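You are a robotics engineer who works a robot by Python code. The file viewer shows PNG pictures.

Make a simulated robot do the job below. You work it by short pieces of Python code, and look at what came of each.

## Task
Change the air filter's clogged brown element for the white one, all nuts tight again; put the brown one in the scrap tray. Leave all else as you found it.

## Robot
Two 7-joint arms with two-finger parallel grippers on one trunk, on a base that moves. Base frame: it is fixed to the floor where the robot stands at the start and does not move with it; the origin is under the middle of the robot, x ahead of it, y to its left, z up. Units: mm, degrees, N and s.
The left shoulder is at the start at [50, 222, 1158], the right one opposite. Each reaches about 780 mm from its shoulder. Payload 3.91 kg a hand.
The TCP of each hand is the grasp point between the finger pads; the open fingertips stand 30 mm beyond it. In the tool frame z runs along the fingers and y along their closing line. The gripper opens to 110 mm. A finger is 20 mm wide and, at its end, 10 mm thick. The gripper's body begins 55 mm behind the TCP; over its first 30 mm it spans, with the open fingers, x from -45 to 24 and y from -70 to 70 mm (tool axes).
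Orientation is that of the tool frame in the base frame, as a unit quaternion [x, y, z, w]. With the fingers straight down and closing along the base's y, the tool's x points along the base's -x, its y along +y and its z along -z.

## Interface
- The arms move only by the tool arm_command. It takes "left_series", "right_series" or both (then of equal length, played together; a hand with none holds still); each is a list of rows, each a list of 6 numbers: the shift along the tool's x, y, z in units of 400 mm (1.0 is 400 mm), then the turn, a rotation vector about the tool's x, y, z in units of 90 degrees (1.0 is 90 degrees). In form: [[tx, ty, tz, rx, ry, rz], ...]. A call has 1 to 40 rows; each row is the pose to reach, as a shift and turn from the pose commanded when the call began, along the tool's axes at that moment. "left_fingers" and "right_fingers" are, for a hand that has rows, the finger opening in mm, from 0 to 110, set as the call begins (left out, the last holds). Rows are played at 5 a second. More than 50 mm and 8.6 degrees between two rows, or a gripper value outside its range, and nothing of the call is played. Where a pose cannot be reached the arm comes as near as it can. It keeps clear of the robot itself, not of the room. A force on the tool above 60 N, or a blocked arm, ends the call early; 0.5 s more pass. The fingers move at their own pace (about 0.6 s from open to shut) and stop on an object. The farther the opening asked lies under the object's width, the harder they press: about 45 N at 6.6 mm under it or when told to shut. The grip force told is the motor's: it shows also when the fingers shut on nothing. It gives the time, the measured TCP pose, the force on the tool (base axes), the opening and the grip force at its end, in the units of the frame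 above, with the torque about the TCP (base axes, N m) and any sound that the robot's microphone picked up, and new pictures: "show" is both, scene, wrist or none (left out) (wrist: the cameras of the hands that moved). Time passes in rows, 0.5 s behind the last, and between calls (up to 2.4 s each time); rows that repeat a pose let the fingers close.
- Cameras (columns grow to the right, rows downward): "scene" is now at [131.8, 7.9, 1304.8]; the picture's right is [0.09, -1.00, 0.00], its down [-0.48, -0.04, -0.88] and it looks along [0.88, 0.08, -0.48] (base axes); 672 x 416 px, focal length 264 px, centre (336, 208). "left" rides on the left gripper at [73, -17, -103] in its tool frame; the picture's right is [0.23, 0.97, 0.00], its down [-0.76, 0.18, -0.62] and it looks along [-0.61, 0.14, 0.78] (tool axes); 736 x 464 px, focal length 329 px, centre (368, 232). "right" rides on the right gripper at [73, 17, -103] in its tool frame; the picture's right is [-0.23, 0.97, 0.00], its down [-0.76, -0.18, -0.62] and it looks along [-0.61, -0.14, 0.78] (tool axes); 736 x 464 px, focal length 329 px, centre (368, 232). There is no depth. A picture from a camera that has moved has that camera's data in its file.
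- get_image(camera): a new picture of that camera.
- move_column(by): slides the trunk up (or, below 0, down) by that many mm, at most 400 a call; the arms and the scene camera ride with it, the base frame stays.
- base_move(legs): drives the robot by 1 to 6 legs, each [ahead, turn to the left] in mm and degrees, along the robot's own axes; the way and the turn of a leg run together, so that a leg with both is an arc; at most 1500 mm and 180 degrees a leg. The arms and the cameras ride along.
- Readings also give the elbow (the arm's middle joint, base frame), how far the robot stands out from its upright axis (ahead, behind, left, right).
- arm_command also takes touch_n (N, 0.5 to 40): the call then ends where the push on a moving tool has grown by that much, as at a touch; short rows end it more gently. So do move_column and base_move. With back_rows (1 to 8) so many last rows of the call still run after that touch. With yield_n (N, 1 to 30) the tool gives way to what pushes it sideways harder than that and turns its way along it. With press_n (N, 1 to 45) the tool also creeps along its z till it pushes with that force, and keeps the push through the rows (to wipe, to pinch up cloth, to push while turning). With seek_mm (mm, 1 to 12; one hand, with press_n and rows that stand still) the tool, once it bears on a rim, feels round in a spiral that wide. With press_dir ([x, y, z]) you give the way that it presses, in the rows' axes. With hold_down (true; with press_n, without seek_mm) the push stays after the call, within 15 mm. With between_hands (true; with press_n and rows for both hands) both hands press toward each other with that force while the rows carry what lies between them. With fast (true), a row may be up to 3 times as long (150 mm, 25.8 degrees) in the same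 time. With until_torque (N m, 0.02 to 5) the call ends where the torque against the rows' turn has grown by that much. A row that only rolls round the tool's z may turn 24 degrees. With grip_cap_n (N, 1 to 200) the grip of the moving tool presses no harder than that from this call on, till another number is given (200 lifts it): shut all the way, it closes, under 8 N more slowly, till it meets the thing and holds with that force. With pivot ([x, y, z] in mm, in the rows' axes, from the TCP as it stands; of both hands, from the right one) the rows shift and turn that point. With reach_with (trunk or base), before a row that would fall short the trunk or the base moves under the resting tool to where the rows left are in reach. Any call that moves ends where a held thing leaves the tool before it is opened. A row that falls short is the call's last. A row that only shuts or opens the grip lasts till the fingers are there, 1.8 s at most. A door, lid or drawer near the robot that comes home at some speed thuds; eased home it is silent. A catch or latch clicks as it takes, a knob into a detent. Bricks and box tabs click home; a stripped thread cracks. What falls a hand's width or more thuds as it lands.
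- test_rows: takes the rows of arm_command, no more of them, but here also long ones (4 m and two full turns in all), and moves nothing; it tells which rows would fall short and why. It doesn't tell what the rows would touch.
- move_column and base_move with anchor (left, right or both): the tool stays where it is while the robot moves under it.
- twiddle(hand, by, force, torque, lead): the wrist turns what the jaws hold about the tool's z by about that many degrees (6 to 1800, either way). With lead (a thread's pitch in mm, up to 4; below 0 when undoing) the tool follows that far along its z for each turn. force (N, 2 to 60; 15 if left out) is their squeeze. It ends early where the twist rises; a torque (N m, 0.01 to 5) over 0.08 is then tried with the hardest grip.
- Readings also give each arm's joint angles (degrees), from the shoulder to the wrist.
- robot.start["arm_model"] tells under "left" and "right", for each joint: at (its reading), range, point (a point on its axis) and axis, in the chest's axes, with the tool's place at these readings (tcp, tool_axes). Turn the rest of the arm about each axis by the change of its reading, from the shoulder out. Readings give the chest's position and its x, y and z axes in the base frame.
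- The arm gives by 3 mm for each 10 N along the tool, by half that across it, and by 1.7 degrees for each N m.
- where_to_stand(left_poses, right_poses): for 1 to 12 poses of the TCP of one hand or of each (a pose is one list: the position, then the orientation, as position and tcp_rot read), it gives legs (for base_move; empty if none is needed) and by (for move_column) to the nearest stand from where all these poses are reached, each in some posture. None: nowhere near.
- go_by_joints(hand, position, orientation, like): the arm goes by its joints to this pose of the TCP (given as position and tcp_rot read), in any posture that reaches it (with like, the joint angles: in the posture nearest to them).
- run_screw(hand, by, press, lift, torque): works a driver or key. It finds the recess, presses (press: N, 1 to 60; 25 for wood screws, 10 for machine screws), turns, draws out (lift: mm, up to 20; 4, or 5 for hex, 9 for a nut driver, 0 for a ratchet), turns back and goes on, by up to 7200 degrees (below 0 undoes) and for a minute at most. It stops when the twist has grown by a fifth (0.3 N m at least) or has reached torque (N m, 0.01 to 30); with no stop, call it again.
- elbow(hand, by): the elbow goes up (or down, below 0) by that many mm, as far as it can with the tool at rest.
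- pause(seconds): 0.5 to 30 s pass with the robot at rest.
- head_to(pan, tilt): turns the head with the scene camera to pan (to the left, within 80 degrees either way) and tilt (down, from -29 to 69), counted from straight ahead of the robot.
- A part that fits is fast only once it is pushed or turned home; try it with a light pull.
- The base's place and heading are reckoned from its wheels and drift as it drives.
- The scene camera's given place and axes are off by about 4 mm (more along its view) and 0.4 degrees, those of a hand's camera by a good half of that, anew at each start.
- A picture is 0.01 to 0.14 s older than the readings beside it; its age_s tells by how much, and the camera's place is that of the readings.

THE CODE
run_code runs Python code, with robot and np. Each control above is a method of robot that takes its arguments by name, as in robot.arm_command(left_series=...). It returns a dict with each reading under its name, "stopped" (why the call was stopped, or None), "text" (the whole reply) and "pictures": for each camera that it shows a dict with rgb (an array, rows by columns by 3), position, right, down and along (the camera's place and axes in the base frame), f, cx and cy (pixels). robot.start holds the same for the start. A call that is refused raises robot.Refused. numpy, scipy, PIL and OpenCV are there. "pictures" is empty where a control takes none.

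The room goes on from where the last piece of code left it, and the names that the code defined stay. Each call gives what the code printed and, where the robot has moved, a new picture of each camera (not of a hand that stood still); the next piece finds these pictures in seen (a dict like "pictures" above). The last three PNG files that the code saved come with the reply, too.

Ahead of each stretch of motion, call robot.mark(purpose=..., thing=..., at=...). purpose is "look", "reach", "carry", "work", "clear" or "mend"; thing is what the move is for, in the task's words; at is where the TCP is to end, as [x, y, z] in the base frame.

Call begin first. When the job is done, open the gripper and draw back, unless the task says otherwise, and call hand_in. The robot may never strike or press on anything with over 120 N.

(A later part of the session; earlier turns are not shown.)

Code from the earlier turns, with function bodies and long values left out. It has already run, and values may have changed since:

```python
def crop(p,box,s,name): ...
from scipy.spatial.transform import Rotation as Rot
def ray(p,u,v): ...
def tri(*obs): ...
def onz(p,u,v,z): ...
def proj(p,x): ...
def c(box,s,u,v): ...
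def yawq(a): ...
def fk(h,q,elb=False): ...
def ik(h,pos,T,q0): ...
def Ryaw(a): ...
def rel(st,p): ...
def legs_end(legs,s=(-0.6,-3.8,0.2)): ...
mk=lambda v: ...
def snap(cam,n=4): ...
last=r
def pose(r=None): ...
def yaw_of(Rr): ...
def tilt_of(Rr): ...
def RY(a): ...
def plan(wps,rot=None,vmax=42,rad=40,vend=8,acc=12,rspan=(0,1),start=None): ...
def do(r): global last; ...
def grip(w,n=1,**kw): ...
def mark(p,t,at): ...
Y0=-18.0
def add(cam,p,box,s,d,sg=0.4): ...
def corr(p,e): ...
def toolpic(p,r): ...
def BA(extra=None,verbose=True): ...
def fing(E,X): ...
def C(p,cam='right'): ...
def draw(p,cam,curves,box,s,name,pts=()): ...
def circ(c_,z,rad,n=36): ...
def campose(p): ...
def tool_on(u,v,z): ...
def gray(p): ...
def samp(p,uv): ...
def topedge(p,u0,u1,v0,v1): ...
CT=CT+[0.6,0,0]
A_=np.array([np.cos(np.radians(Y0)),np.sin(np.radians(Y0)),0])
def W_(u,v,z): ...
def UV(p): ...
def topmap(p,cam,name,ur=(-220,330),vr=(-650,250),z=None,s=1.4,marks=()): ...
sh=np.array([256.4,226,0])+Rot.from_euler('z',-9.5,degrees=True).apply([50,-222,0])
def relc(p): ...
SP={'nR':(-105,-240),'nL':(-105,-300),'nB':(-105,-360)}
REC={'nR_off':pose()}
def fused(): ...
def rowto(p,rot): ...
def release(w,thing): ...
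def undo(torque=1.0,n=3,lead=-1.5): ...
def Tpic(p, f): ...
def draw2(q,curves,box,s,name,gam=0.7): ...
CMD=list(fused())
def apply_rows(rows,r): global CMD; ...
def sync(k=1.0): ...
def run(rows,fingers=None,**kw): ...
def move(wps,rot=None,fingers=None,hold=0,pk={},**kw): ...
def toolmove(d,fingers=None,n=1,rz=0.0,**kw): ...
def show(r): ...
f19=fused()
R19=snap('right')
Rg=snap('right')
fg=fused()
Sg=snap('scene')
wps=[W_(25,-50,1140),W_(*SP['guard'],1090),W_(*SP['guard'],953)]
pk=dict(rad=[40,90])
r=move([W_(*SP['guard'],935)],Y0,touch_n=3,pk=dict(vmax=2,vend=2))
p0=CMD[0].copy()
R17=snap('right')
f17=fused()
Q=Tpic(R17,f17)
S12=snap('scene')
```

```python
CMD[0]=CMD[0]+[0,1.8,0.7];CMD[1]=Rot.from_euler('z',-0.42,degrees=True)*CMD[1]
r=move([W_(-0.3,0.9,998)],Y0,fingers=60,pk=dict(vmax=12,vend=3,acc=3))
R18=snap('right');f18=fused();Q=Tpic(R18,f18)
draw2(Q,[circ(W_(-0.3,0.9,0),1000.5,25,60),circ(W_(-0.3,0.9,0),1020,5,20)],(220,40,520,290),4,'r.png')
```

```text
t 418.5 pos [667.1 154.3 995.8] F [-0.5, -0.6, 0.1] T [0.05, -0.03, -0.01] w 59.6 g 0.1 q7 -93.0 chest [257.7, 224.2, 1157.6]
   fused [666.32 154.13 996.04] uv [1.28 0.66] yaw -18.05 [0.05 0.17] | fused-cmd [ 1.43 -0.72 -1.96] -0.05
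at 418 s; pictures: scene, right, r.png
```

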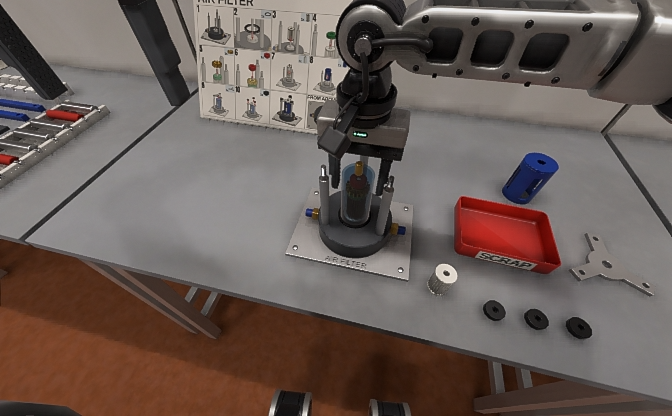

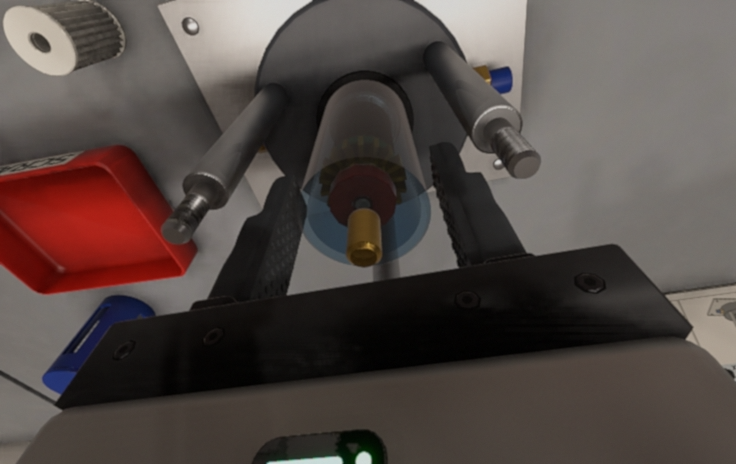

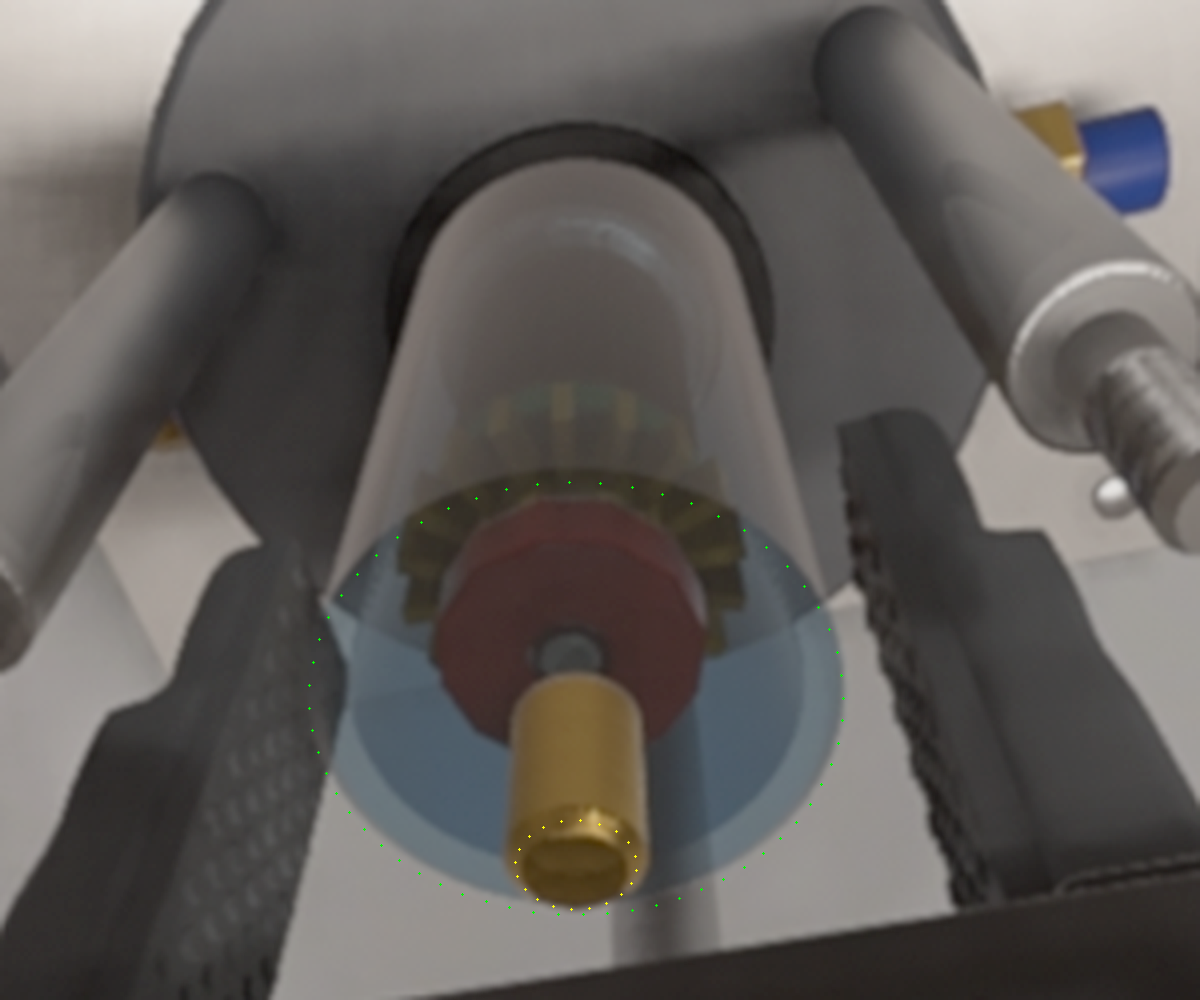

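```python
grip(38)
f19=fused();R19=snap('right');REC['bowl_on']=f19;R_bowl_on=R19;S_bowl_on=snap('scene');print(f19[0])
mark('carry','clear bowl',W_(*SP['bowl'],950))
r=move([CMD[0]+[0,0,25]],None,touch_n=15,pk=dict(vmax=4,vend=2))
S12=snap('scene');crop(S12,(300,125,420,265),7,'s.png')
```

```text
t 419.2 pos [664.7 154.7 995.9] F [1.0, 0.2, 0.1] T [0.0, -0.06, -0.04] w 50.7 g 13.6 q7 -92.9 chest [257.7, 224.2, 1157.6]
   > right_mean force: [0.02, -0.1, 0.06]
[664.96 154.55 995.88]
t 421.1 pos [ 667.6  154.4 1022.9] F [-0.1, 0.3, -0.2] T [0.01, -0.02, 0.01] w 50.8 g 17.5 q7 -93.3 chest [257.7, 224.2, 1157.6]
   fused [ 666.78  154.8  1022.59] uv [1.51 1.43] yaw -18.05 [0.08 0.16] | fused-cmd [ 1.89 -0.05 -0.41] -0.05
at 421 s; pictures: scene, right, s.png
```

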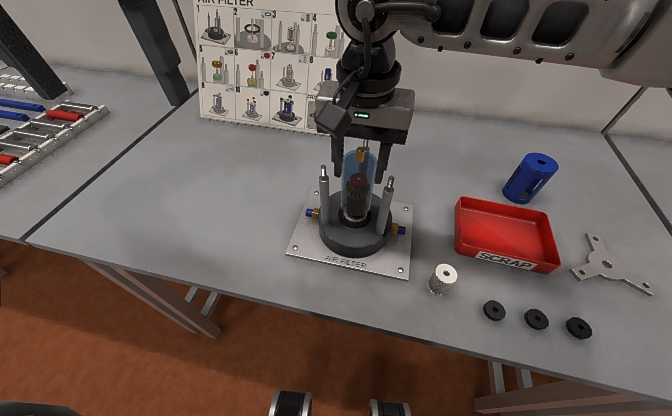

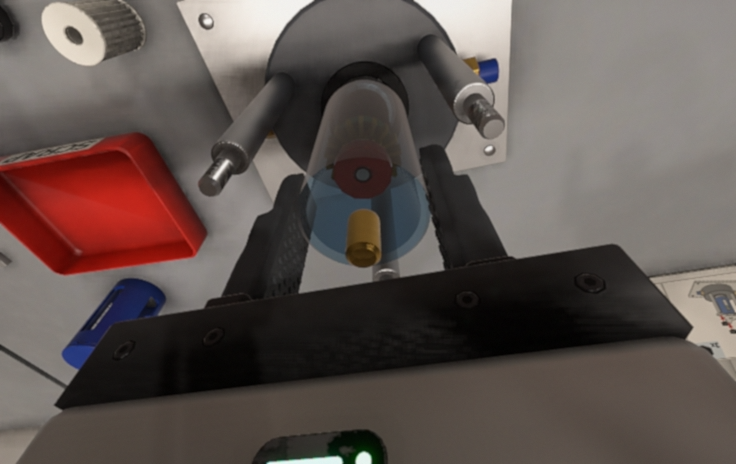

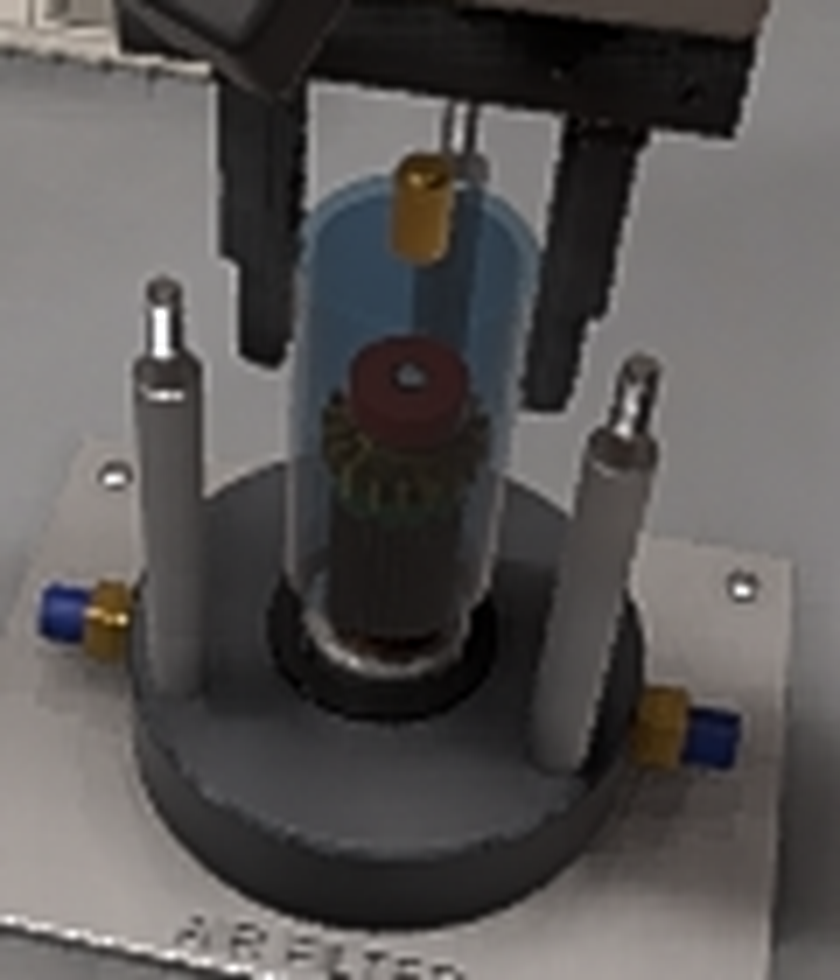

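```python
def plan(wps,rot=None,vmax=42,rad=40,vend=8,acc=12,rspan=(0,1),start=None,slow=None,slowend=None):
    p0,R0=start or pose()
    pts=[p0]+[np.array(w,float) for w in wps]
    path=[pts[0]]
    for i in range(1,len(pts)-1):
        a,b,c_=pts[i-1],pts[i],pts[i+1]
        la,lc=np.linalg.norm(a-b),np.linalg.norm(c_-b)
        rr=rad[i-1] if isinstance(rad,(list,tuple)) else rad
        ra,rc=min(rr,la*(0.5 if i>1 else 1)),min(rr,lc*(0.5 if i<len(pts)-2 else 1))
        A=b+(a-b)/max(la,1e-9)*ra;C=b+(c_-b)/max(lc,1e-9)*rc
        for t in np.linspace(0,1,16): path.append((1-t)**2*A+2*t*(1-t)*b+t*t*C)
    path.append(pts[-1]);path=np.array(path)
    s=np.r_[0,np.cumsum(np.linalg.norm(np.diff(path,axis=0),axis=1))];L=s[-1]
    R1=R0 if rot is None else (RY(rot) if np.isscalar(rot) else rot)
    rv=(R0.inv()*R1).as_rotvec();ang=np.degrees(np.linalg.norm(rv))
    vm=vmax
    if ang>1e-3 and L>1e-6: vm=min(vmax,7.5*L*(rspan[1]-rspan[0])/ang)
    if L<1e-6: ss=np.linspace(0,1,max(1,int(np.ceil(ang/7.5)))+1)[1:];fr=ss;ss=ss*0
    else:
        ss=[];x=0
        while x<L-1e-6:
            v=min(vm,np.sqrt(vend**2+2*acc*x),np.sqrt((vend/2)**2+1.2*acc*(L-x)))
            if slow: v=min(v,np.sqrt(slow[1]**2+2*acc*max(0,x-slow[0])))
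            if slowend: v=min(v,np.sqrt(slowend[1]**2+1.2*acc*max(0,L-slowend[0]-x)))
            x+=v;ss.append(x)
        ss=np.array(ss)*L/ss[-1];fr=np.clip((ss/L-rspan[0])/(rspan[1]-rspan[0]),0,1)
    rows=[]
    for x,f in zip(ss,fr):
        p=np.array([np.interp(x,s,path[:,k]) for k in range(3)])
        rows.append([float(v) for v in np.r_[R0.inv().apply(p-p0)/400,np.degrees(rv*f)/90]])
    return rows
REC['bowl_25']=fused();R_bowl_25=snap('right')
p0=CMD[0].copy()
wps=[[p0[0]-1,p0[1],1160],W_(*SP['bowl'],1130),W_(*SP['bowl'],959)];pk=dict(rad=[25,90],slow=(70,11))
rows=plan(wps,Y0,start=tuple(CMD),**pk);print(len(rows))
assert 'every row' in robot.test_rows(right_series=rows)['text']
move(wps,Y0,pk=pk)
r=move([W_(*SP['bowl'],940)],Y0,touch_n=3,pk=dict(vmax=2,vend=2))
assert r['stopped']
REC['bowl_put']=fused();R_bowl_put=snap('right')
release(68,'clear bowl')
R_bowl_rel=snap('right');REC['bowl_rel']=fused()
p0=CMD[0].copy()
mark('reach','red nut',W_(0,0,1000))
move([[p0[0],p0[1],1090],W_(0,0,1090),W_(0,0,1040)],Y0,pk=dict(rad=[70,25]))
R17=snap('right');f17=fused();Q=Tpic(R17,f17)
draw2(Q,[circ(CT,985,14.3,60),circ(CT,987,3.3,20),circ(CT,965,19,60)],(280,40,460,220),6,'r.png')
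S12=snap('scene');draw(S12,'scene',[circ(CT,985,14.3,30),circ(CT,987,3.3,12),circ(CT,965,19,30)],(320,160,395,235),12,'s.png')
```

```text
21
t 424.5 pos [ 724.9    1.5 1141.6] F [0.3, 0.5, 0.0] T [0.0, 0.02, 0.0] w 37.7 g 0.1 q7 -122.3 chest [256.4, 227.2, 1157.4]
   > heard: thud
   > stopped in row 15 (right hand): the held thing left the tool; the commanded pose is now the measured one
   fused [ 724.75   -0.9  1141.22] uv [ 104.76 -128.73] yaw -17.91 [-0.17 -0.02] | fused-cmd [ 2.02  0.58 -1.04] 0.09
Traceback (most recent call last):
  File "code42", line 39, in <module>
    r=move([W_(*SP['bowl'],940)],Y0,touch_n=3,pk=dict(vmax=2,vend=2))
  File "code37", line 21, in move
    return run(rows,fingers,**kw)
  File "code37", line 18, in run
    r=do(robot.arm_command(right_series=rows,**kw));apply_rows(rows,r);return r
         ~~~~~~~~~~~~~~~~~^^^^^^^^^^^^^^^^^^^^^^^^
Refused: the rows must be a list of 1 to 40 entries
at 425 s; pictures: scene, right
```

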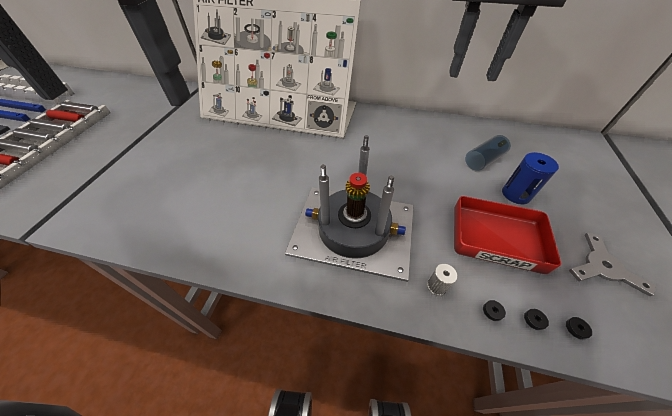

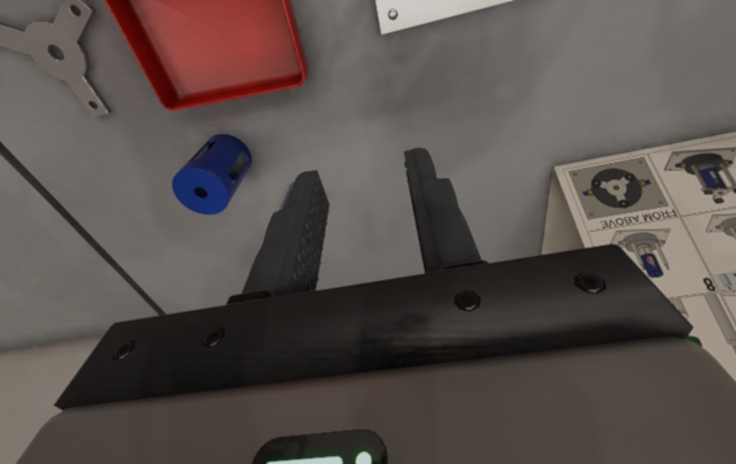

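```python
Sa=snap('scene');Ra=snap('right')
r=do(robot.pause(seconds=1.0))
Sb=snap('scene',8);Rb=snap('right')
crop(Sa,(440,110,580,220),8,'sa.png');crop(Sb,(440,110,580,220),8,'sb.png')
crop(R_bowl_25,(240,40,520,290),4,'r.png')
```

```text
t 425.7 pos [ 724.7   -0.2 1142.2] F [0.0, -0.5, 0.3] T [-0.03, 0.0, 0.0] w 37.7 g 0.0 q7 -122.2 chest [256.2, 225.5, 1158.4]
   > right_mean force: [0.28, -0.07, -0.1]
at 426 s; pictures: scene, sa.png, sb.png, r.png
```

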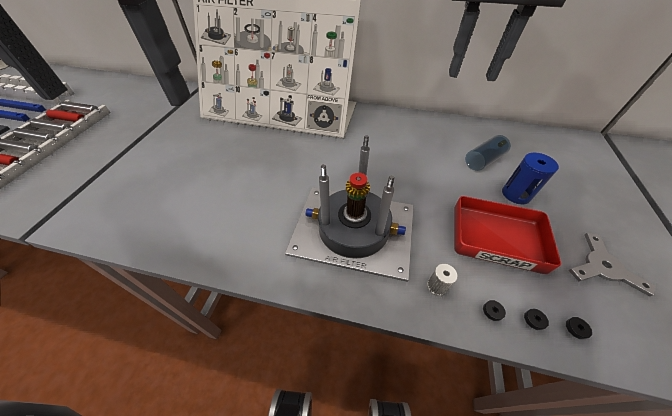

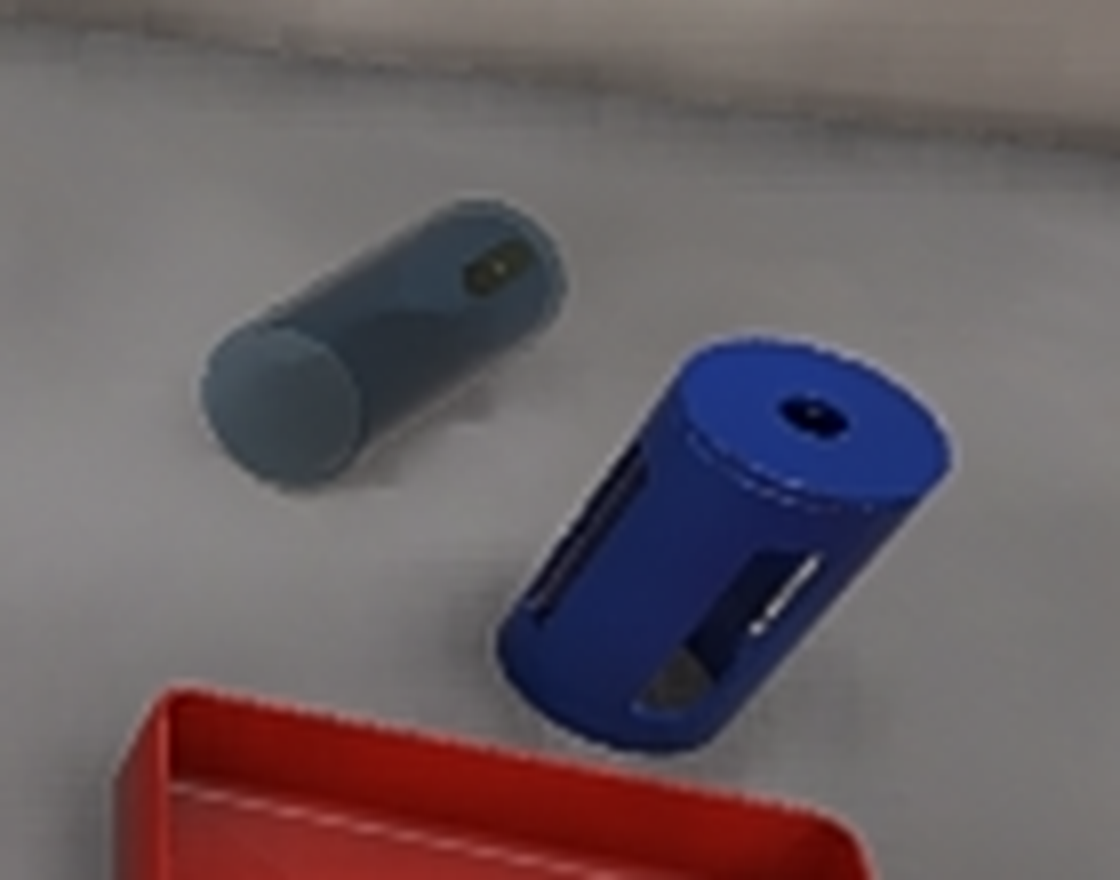

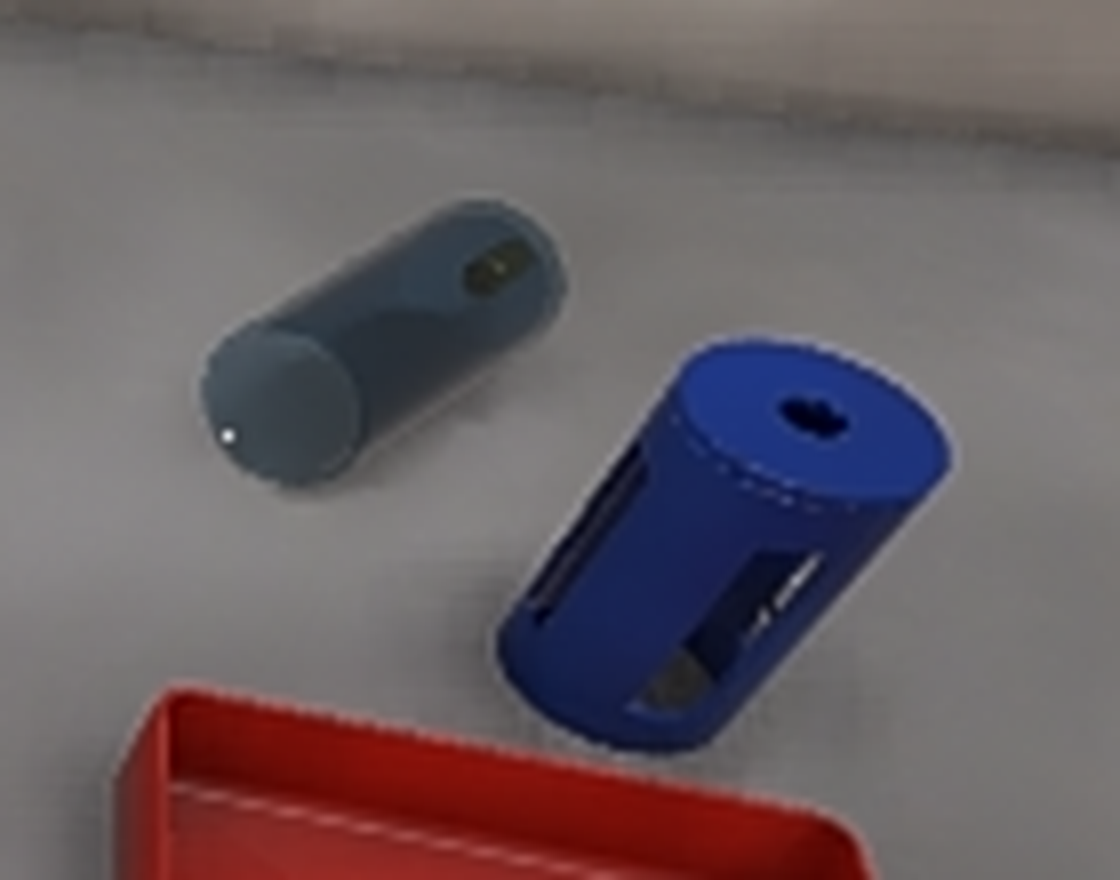

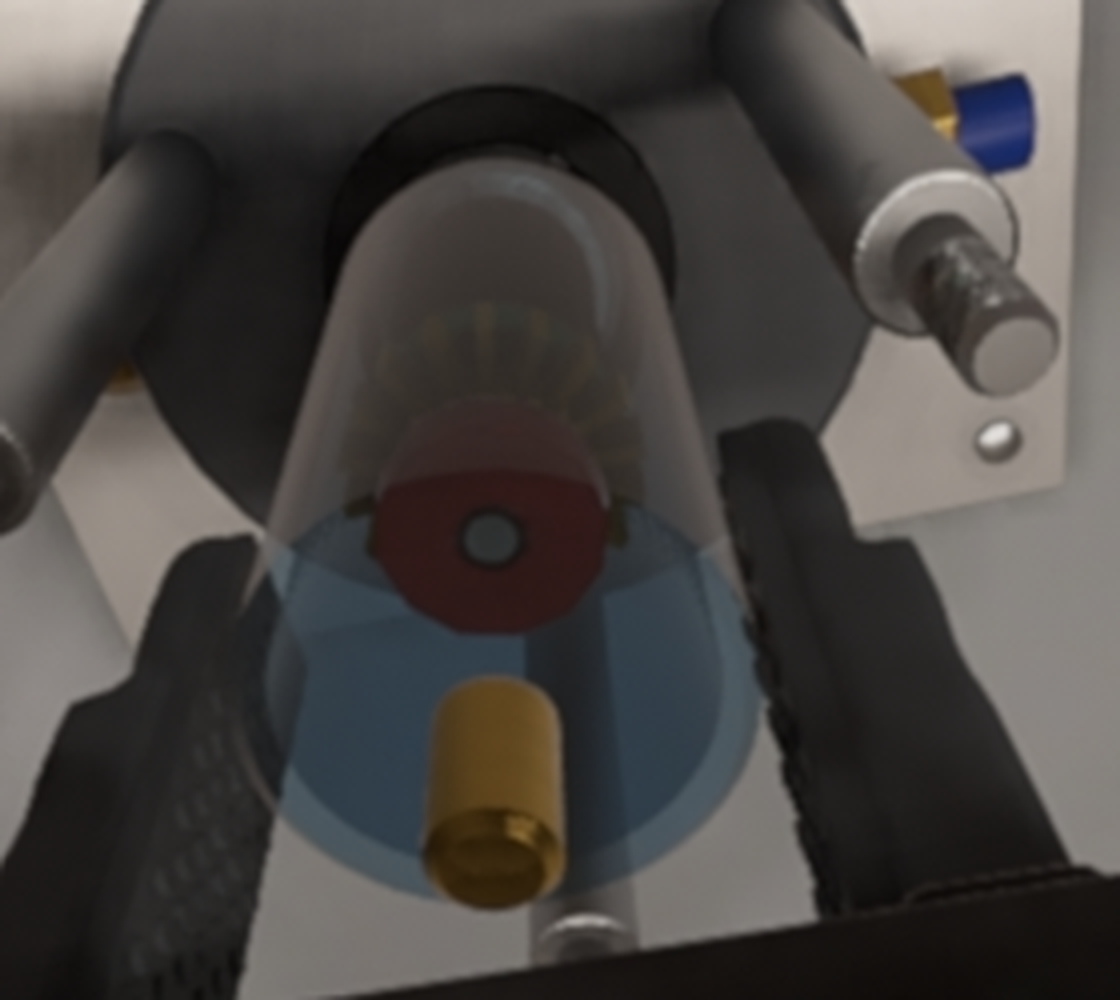

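```python
ZT=851.0
q=C(Sb,'scene');bb=(440,110)
o=onz(q,*c(bb,8,282,406),ZT+25);e=onz(q,*c(bb,8,489,274),ZT+25)
print(UV(o),UV(e),np.linalg.norm(o-e))
def cyl(o,e,rad,ts=(0,1),n=36):
    ax=(e-o)/np.linalg.norm(e-o);a=np.cross(ax,[0,0,1]) if abs(ax[2])<.9 else np.cross(ax,[1,0,0]);a/=np.linalg.norm(a);b=np.cross(ax,a)
    return [[o+(e-o)*t+rad*(a*np.cos(x)+b*np.sin(x)) for x in np.linspace(0,2*np.pi,n,endpoint=False)] for t in ts]
draw(Sb,'scene',cyl(o,e,25),(455,125,525,180),14,'s.png')
topmap(Sb,'scene','map.png',ur=(-200,520),vr=(-650,250),z=ZT,s=1.2,marks=[(*UV(sh),570),(*UV(o),25),(*UV(e),25),(174,-327,29)])
crop(Rb,(160,110,380,260),5,'r.png')
```

```text
[ 236.34 -239.38] [ 315.9  -307.58] 104.78845068095833
at 426 s; pictures: s.png, map.png, r.png
```

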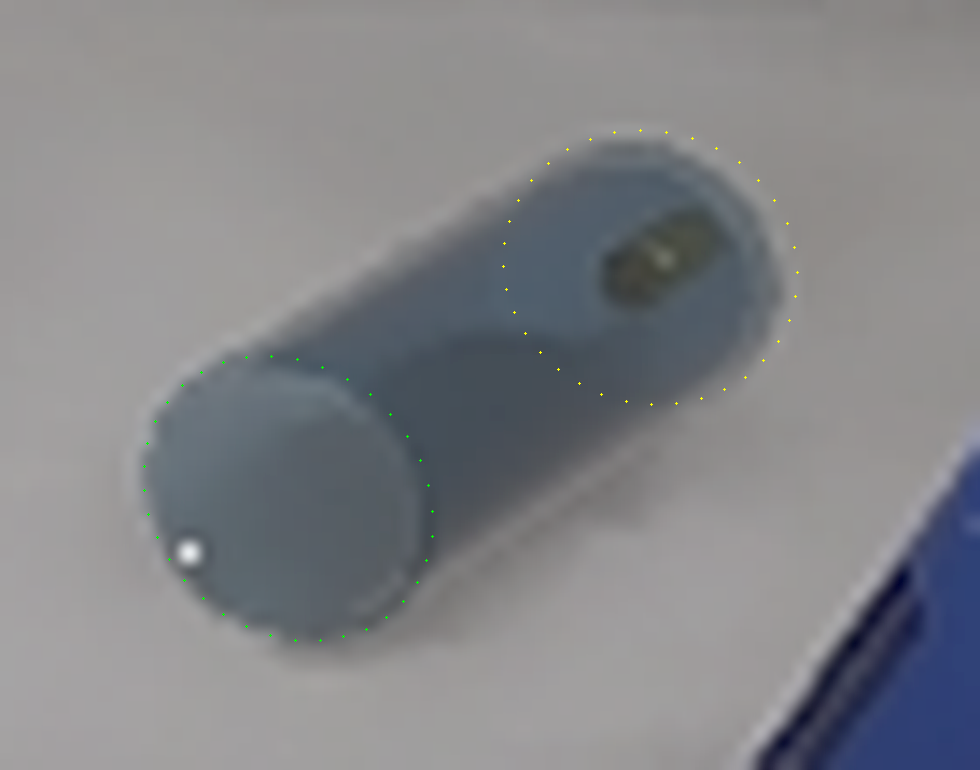

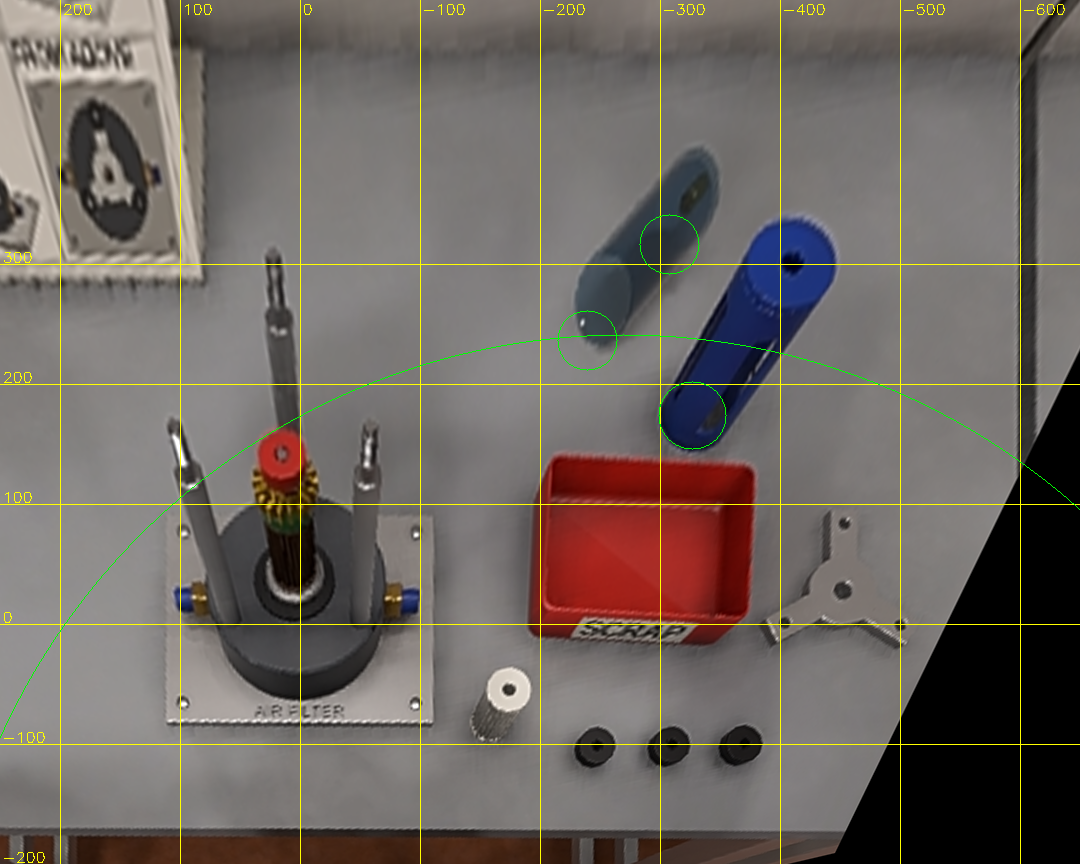

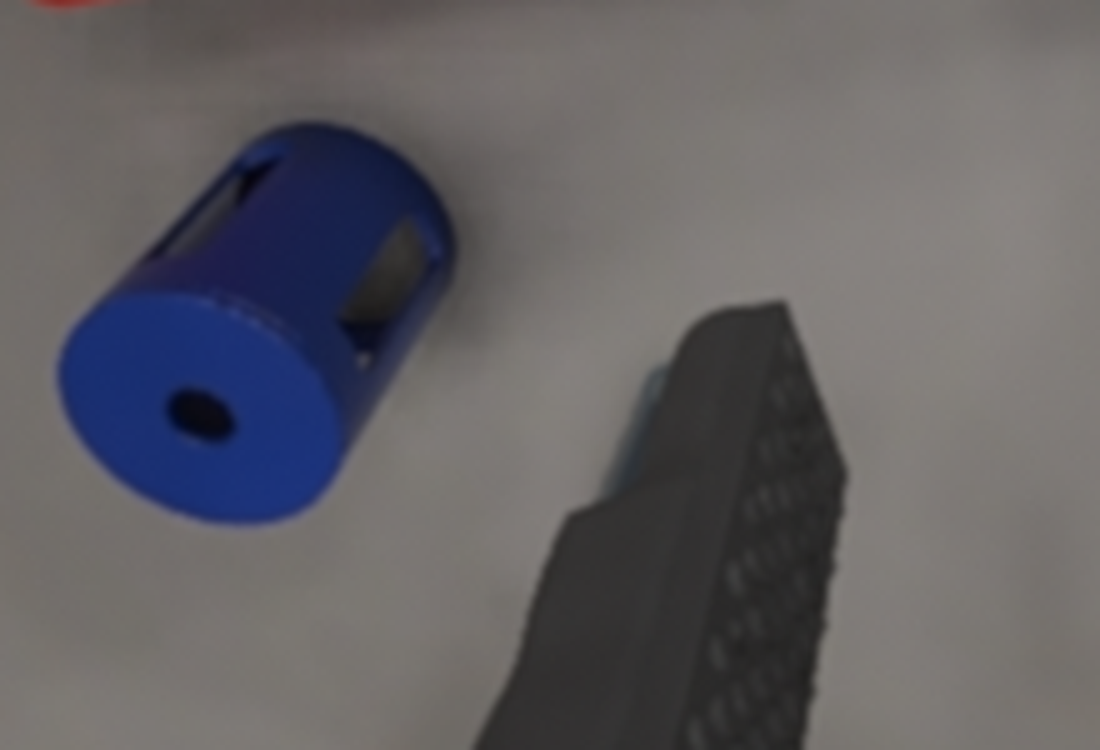

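```python
def RT(adeg,phi):
    # fingers lean by phi toward the direction adeg (from u); the camera is on the opposite side
    return RY(Y0+adeg)*Rot.from_euler('y',-phi,degrees=True)
Rt=RT(0,20);print(Rt.as_matrix()[:,2],A_)
def rowp(p,Rr,start=None):
    p0,R0=start or CMD;return np.r_[R0.inv().apply(np.array(p)-p0)/400,np.degrees((R0.inv()*Rr).as_rotvec())/90].tolist()
CMD=list(fused())
seq=[(W_(250,-250,990),RT(-40.6,15)),(W_(266,-265,892),RT(-40.6,15)),(W_(255,-255,950),RT(-40.6,15)),(W_(185,-105,940),RT(-90,15)),(W_(185,-105,892),RT(-90,15)),(W_(185,-140,885),RT(-90,-40)),(W_(185,-150,990),RT(-90,-20)),(W_(185,-205,980),RT(-90,50)),(W_(185,-205,926),RT(-90,50))]
print(robot.test_rows(right_series=[rowp(*s) for s in seq])['text'])
q=np.array(last['right_joint angles']);M=np.array(last['chest axes'])
np.set_printoptions(precision=0)
for p,Rr in seq:
    q,e_=ik('right',relc(p),M@Rr.as_matrix(),q);print(q,round(e_,1),fk('right',q,True)[2][2]+1157)
np.set_printoptions(precision=2)
```

```text
[ 0.33 -0.11 -0.94] [ 0.95 -0.31  0.  ]
every row is in reach
[  96.   28. -100.   51.  -96.   83. -107.] 0.0 1181.7447502985622
[  84.   23.  -97.   39. -100.   73. -112.] 0.0 1124.80382501628
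[  91.   27.  -98.   49.  -99.   80. -108.] 0.0 1157.2166022738645
[  91.    6. -103.   43.  -90.   93.  -45.] 0.0 1158.6240886015066
[  86.    5. -103.   40.  -94.   89.  -46.] 0.0 1130.1447663945603
[ 69.  35. -75.  59. -68.  65. -70.] 0.0 1069.8352374575795
[ 90.  33. -88.  64. -75.  79. -52.] 0.0 1157.7198693901594
[  95.    4. -121.   43. -100.  108.  -49.] 0.0 1173.3113593580904
[  87.    2. -118.   38. -105.  105.  -48.] 0.0 1134.0187535790394
at 426 s; pictures: scene
```

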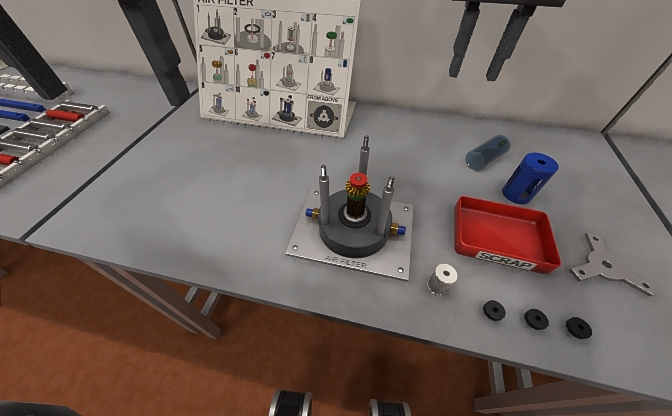

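```python
R1_=RT(-40.6,15);g1=W_(266,-265,892);zt_=R1_.as_matrix()[:,2]
mark('mend','clear bowl',g1)
r=move([g1-zt_*140,g1-zt_*70],R1_,fingers=74,pk=dict(rad=50,rspan=(0,0.85),vmax=35))
Rh=snap('right');fh=fused();Q=Tpic(Rh,fh)
draw2(Q,cyl(o,e,25)+[circ(W_(173.8,-327,0),942,29)],(100,0,560,300),2.8,'r.png')
```

```text
t 428.2 pos [ 826.7 -165.4  959.7] F [0.1, -0.1, -0.5] T [0.01, 0.01, -0.01] w 73.6 g 0.1 q7 -106.6 chest [256.2, 225.4, 1158.4]
   fused [ 826.06 -165.13  960.29] uv [ 251.86 -253.61] yaw -58.56 [  7.66 -12.8 ] | fused-cmd [-0.49 -0.26  0.68] 0.04
at 428 s; pictures: scene, right, r.png
```

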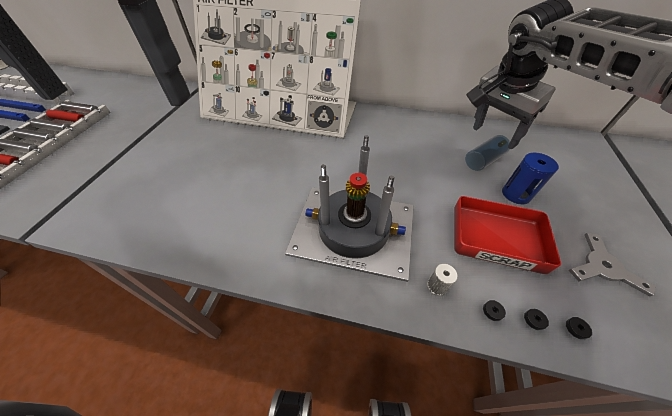

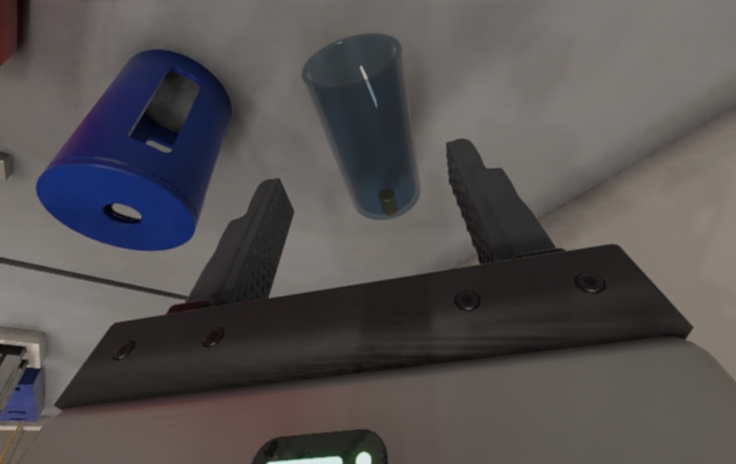

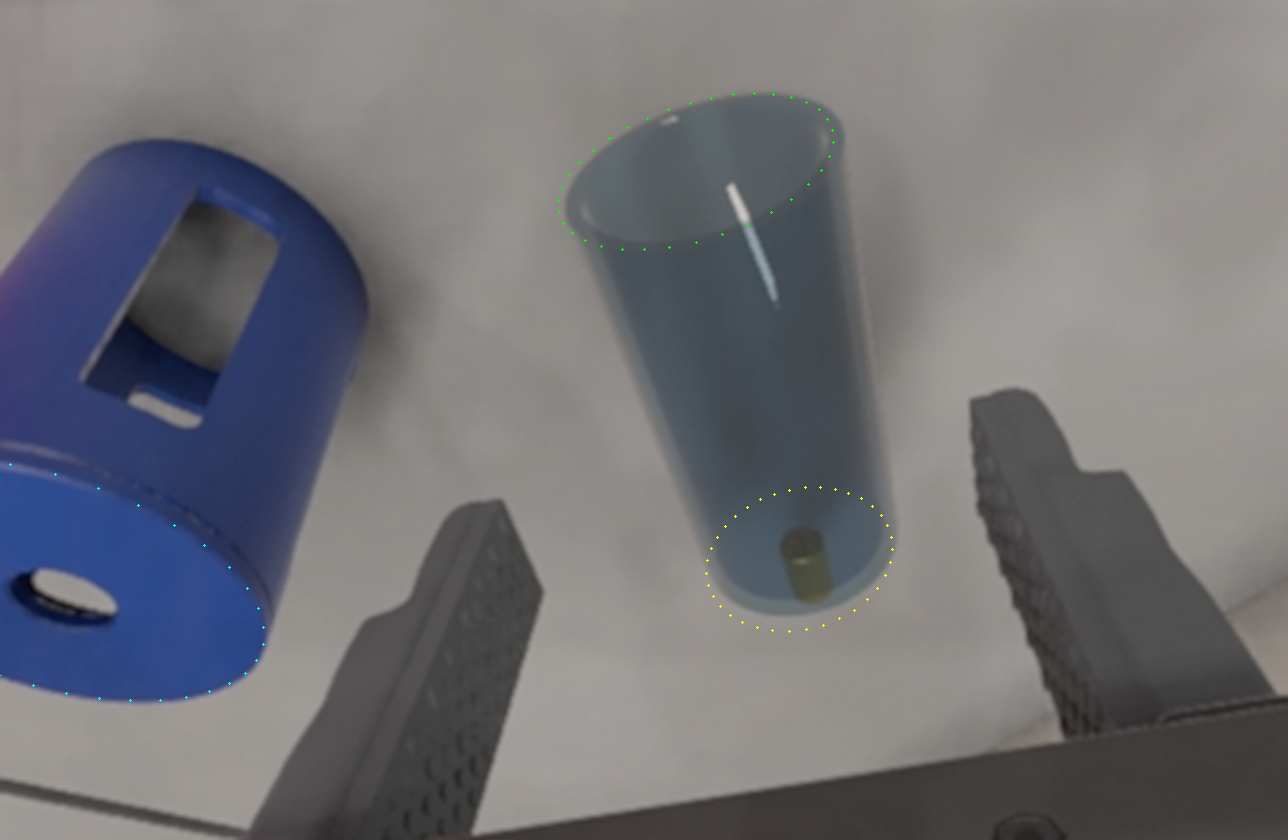

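```python
g1=g1+R1_.as_matrix()[:,1]*1.3
r=move([g1],R1_,fingers=68,pk=dict(vmax=15,vend=4,acc=5))
assert not r['stopped']
grip(30,grip_cap_n=45)
Rh=snap('right');fh=fused();Q=Tpic(Rh,fh)
crop(Rh,(200,20,560,290),3.3,'r.png')
S12=snap('scene');crop(S12,(440,90,580,220),7,'s.png')
```

```text
t 430.1 pos [ 838.1 -179.4  890.1] F [0.9, 0.4, -0.8] T [-0.02, -0.02, -0.04] w 68.6 g 0.0 q7 -112.6 chest [256.1, 225.4, 1158.4]
   fused [ 837.56 -179.98  890.57] uv [ 267.38 -264.19] yaw -58.57 [  7.53 -12.75] | fused-cmd [ 0.46 -0.33 -1.43] 0.03
t 430.7 pos [ 838.1 -179.4  890. ] F [-0.6, -0.2, 0.3] T [0.0, -0.02, 0.02] w 49.2 g 45.1 q7 -112.6 chest [256.2, 225.4, 1158.4]
   > right_mean force: [0.27, -0.48, -0.29]
at 431 s; pictures: scene, right, r.png, s.png
```

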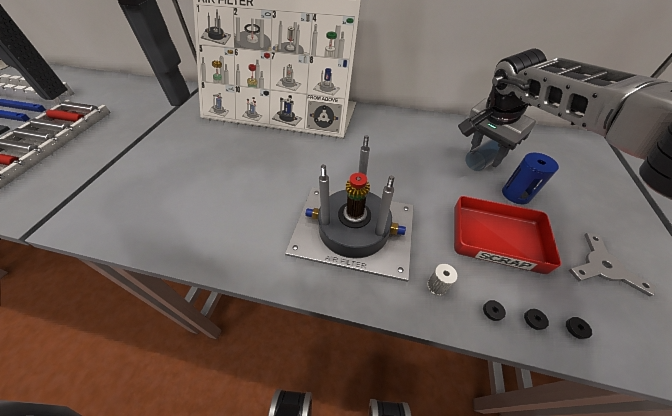

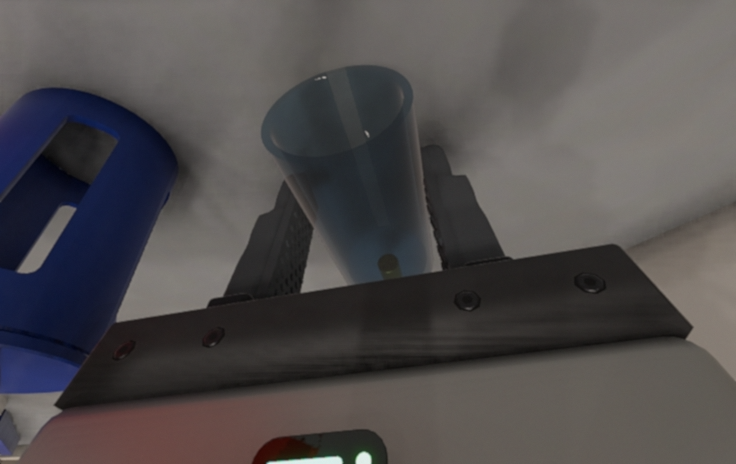

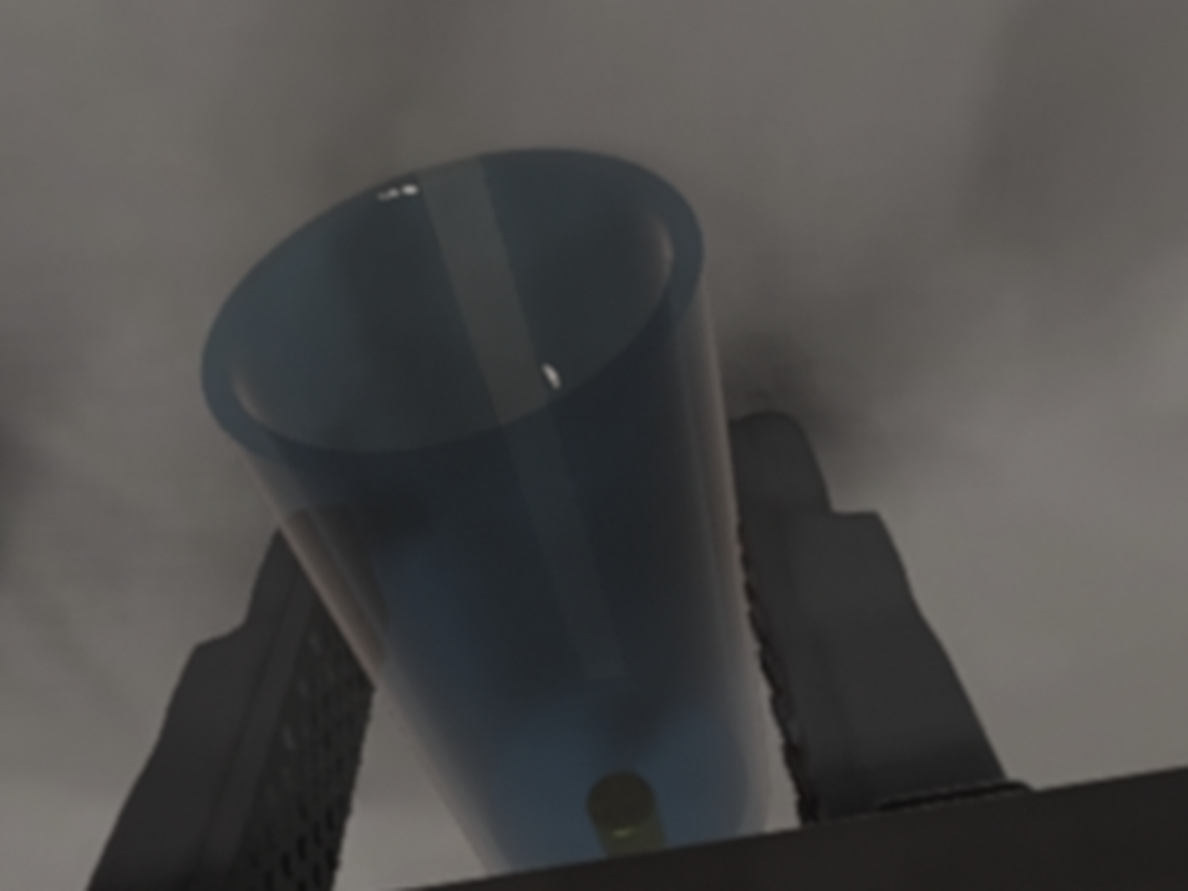

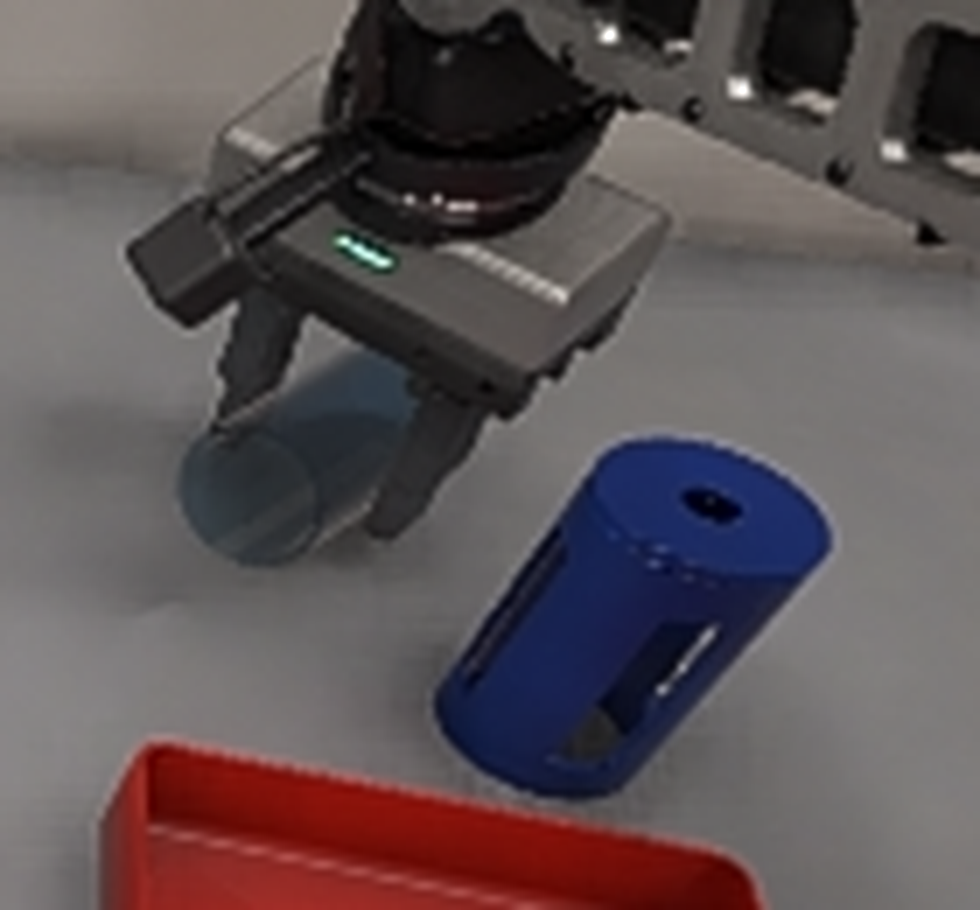

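```python
R2_=RT(-90,15);g2=W_(185,-105,896)
mark('mend','clear bowl',g2)
r=move([CMD[0]+[0,0,30],g2+[0,0,26],g2],R2_,pk=dict(rad=20,vmax=25,acc=6,rspan=(0.1,0.9)))
assert not r['stopped']
r=move([g2+[0,0,-12]],R2_,touch_n=3,pk=dict(vmax=2,vend=2))
Rh=snap('right');fh=fused();Q=Tpic(Rh,fh)
crop(Rh,(200,20,560,290),3.3,'r.png')
```

```text
t 433.5 pos [810.4  -3.1 895.5] F [-0.6, -0.5, -1.2] T [0.02, -0.01, -0.03] w 49.2 g 45.0 q7 -45.8 chest [256.3, 225.4, 1158.4]
   fused [809.59  -3.16 895.86] uv [ 186.14 -104.67] yaw -108.04 [ -4.49 -14.04] | fused-cmd [ 1.19 -0.03 -0.14] -0.04
t 435.0 pos [810.8  -3.3 890.4] F [-0.1, -0.1, 0.1] T [-0.05, -0.02, 0.0] w 49.2 g 45.4 q7 -45.8 chest [256.1, 225.4, 1158.3]
   > stopped in row 5 (right hand): the force on the tool changed by as much as was asked; the commanded pose now lies on the row's line, as far along as the tool got
   fused [810.02  -3.49 890.37] uv [ 186.65 -104.84] yaw -107.99 [ -4.45 -14.1 ] | fused-cmd [ 1.62 -0.36 -0.01] 0.01
at 435 s; pictures: scene, right, r.png
```

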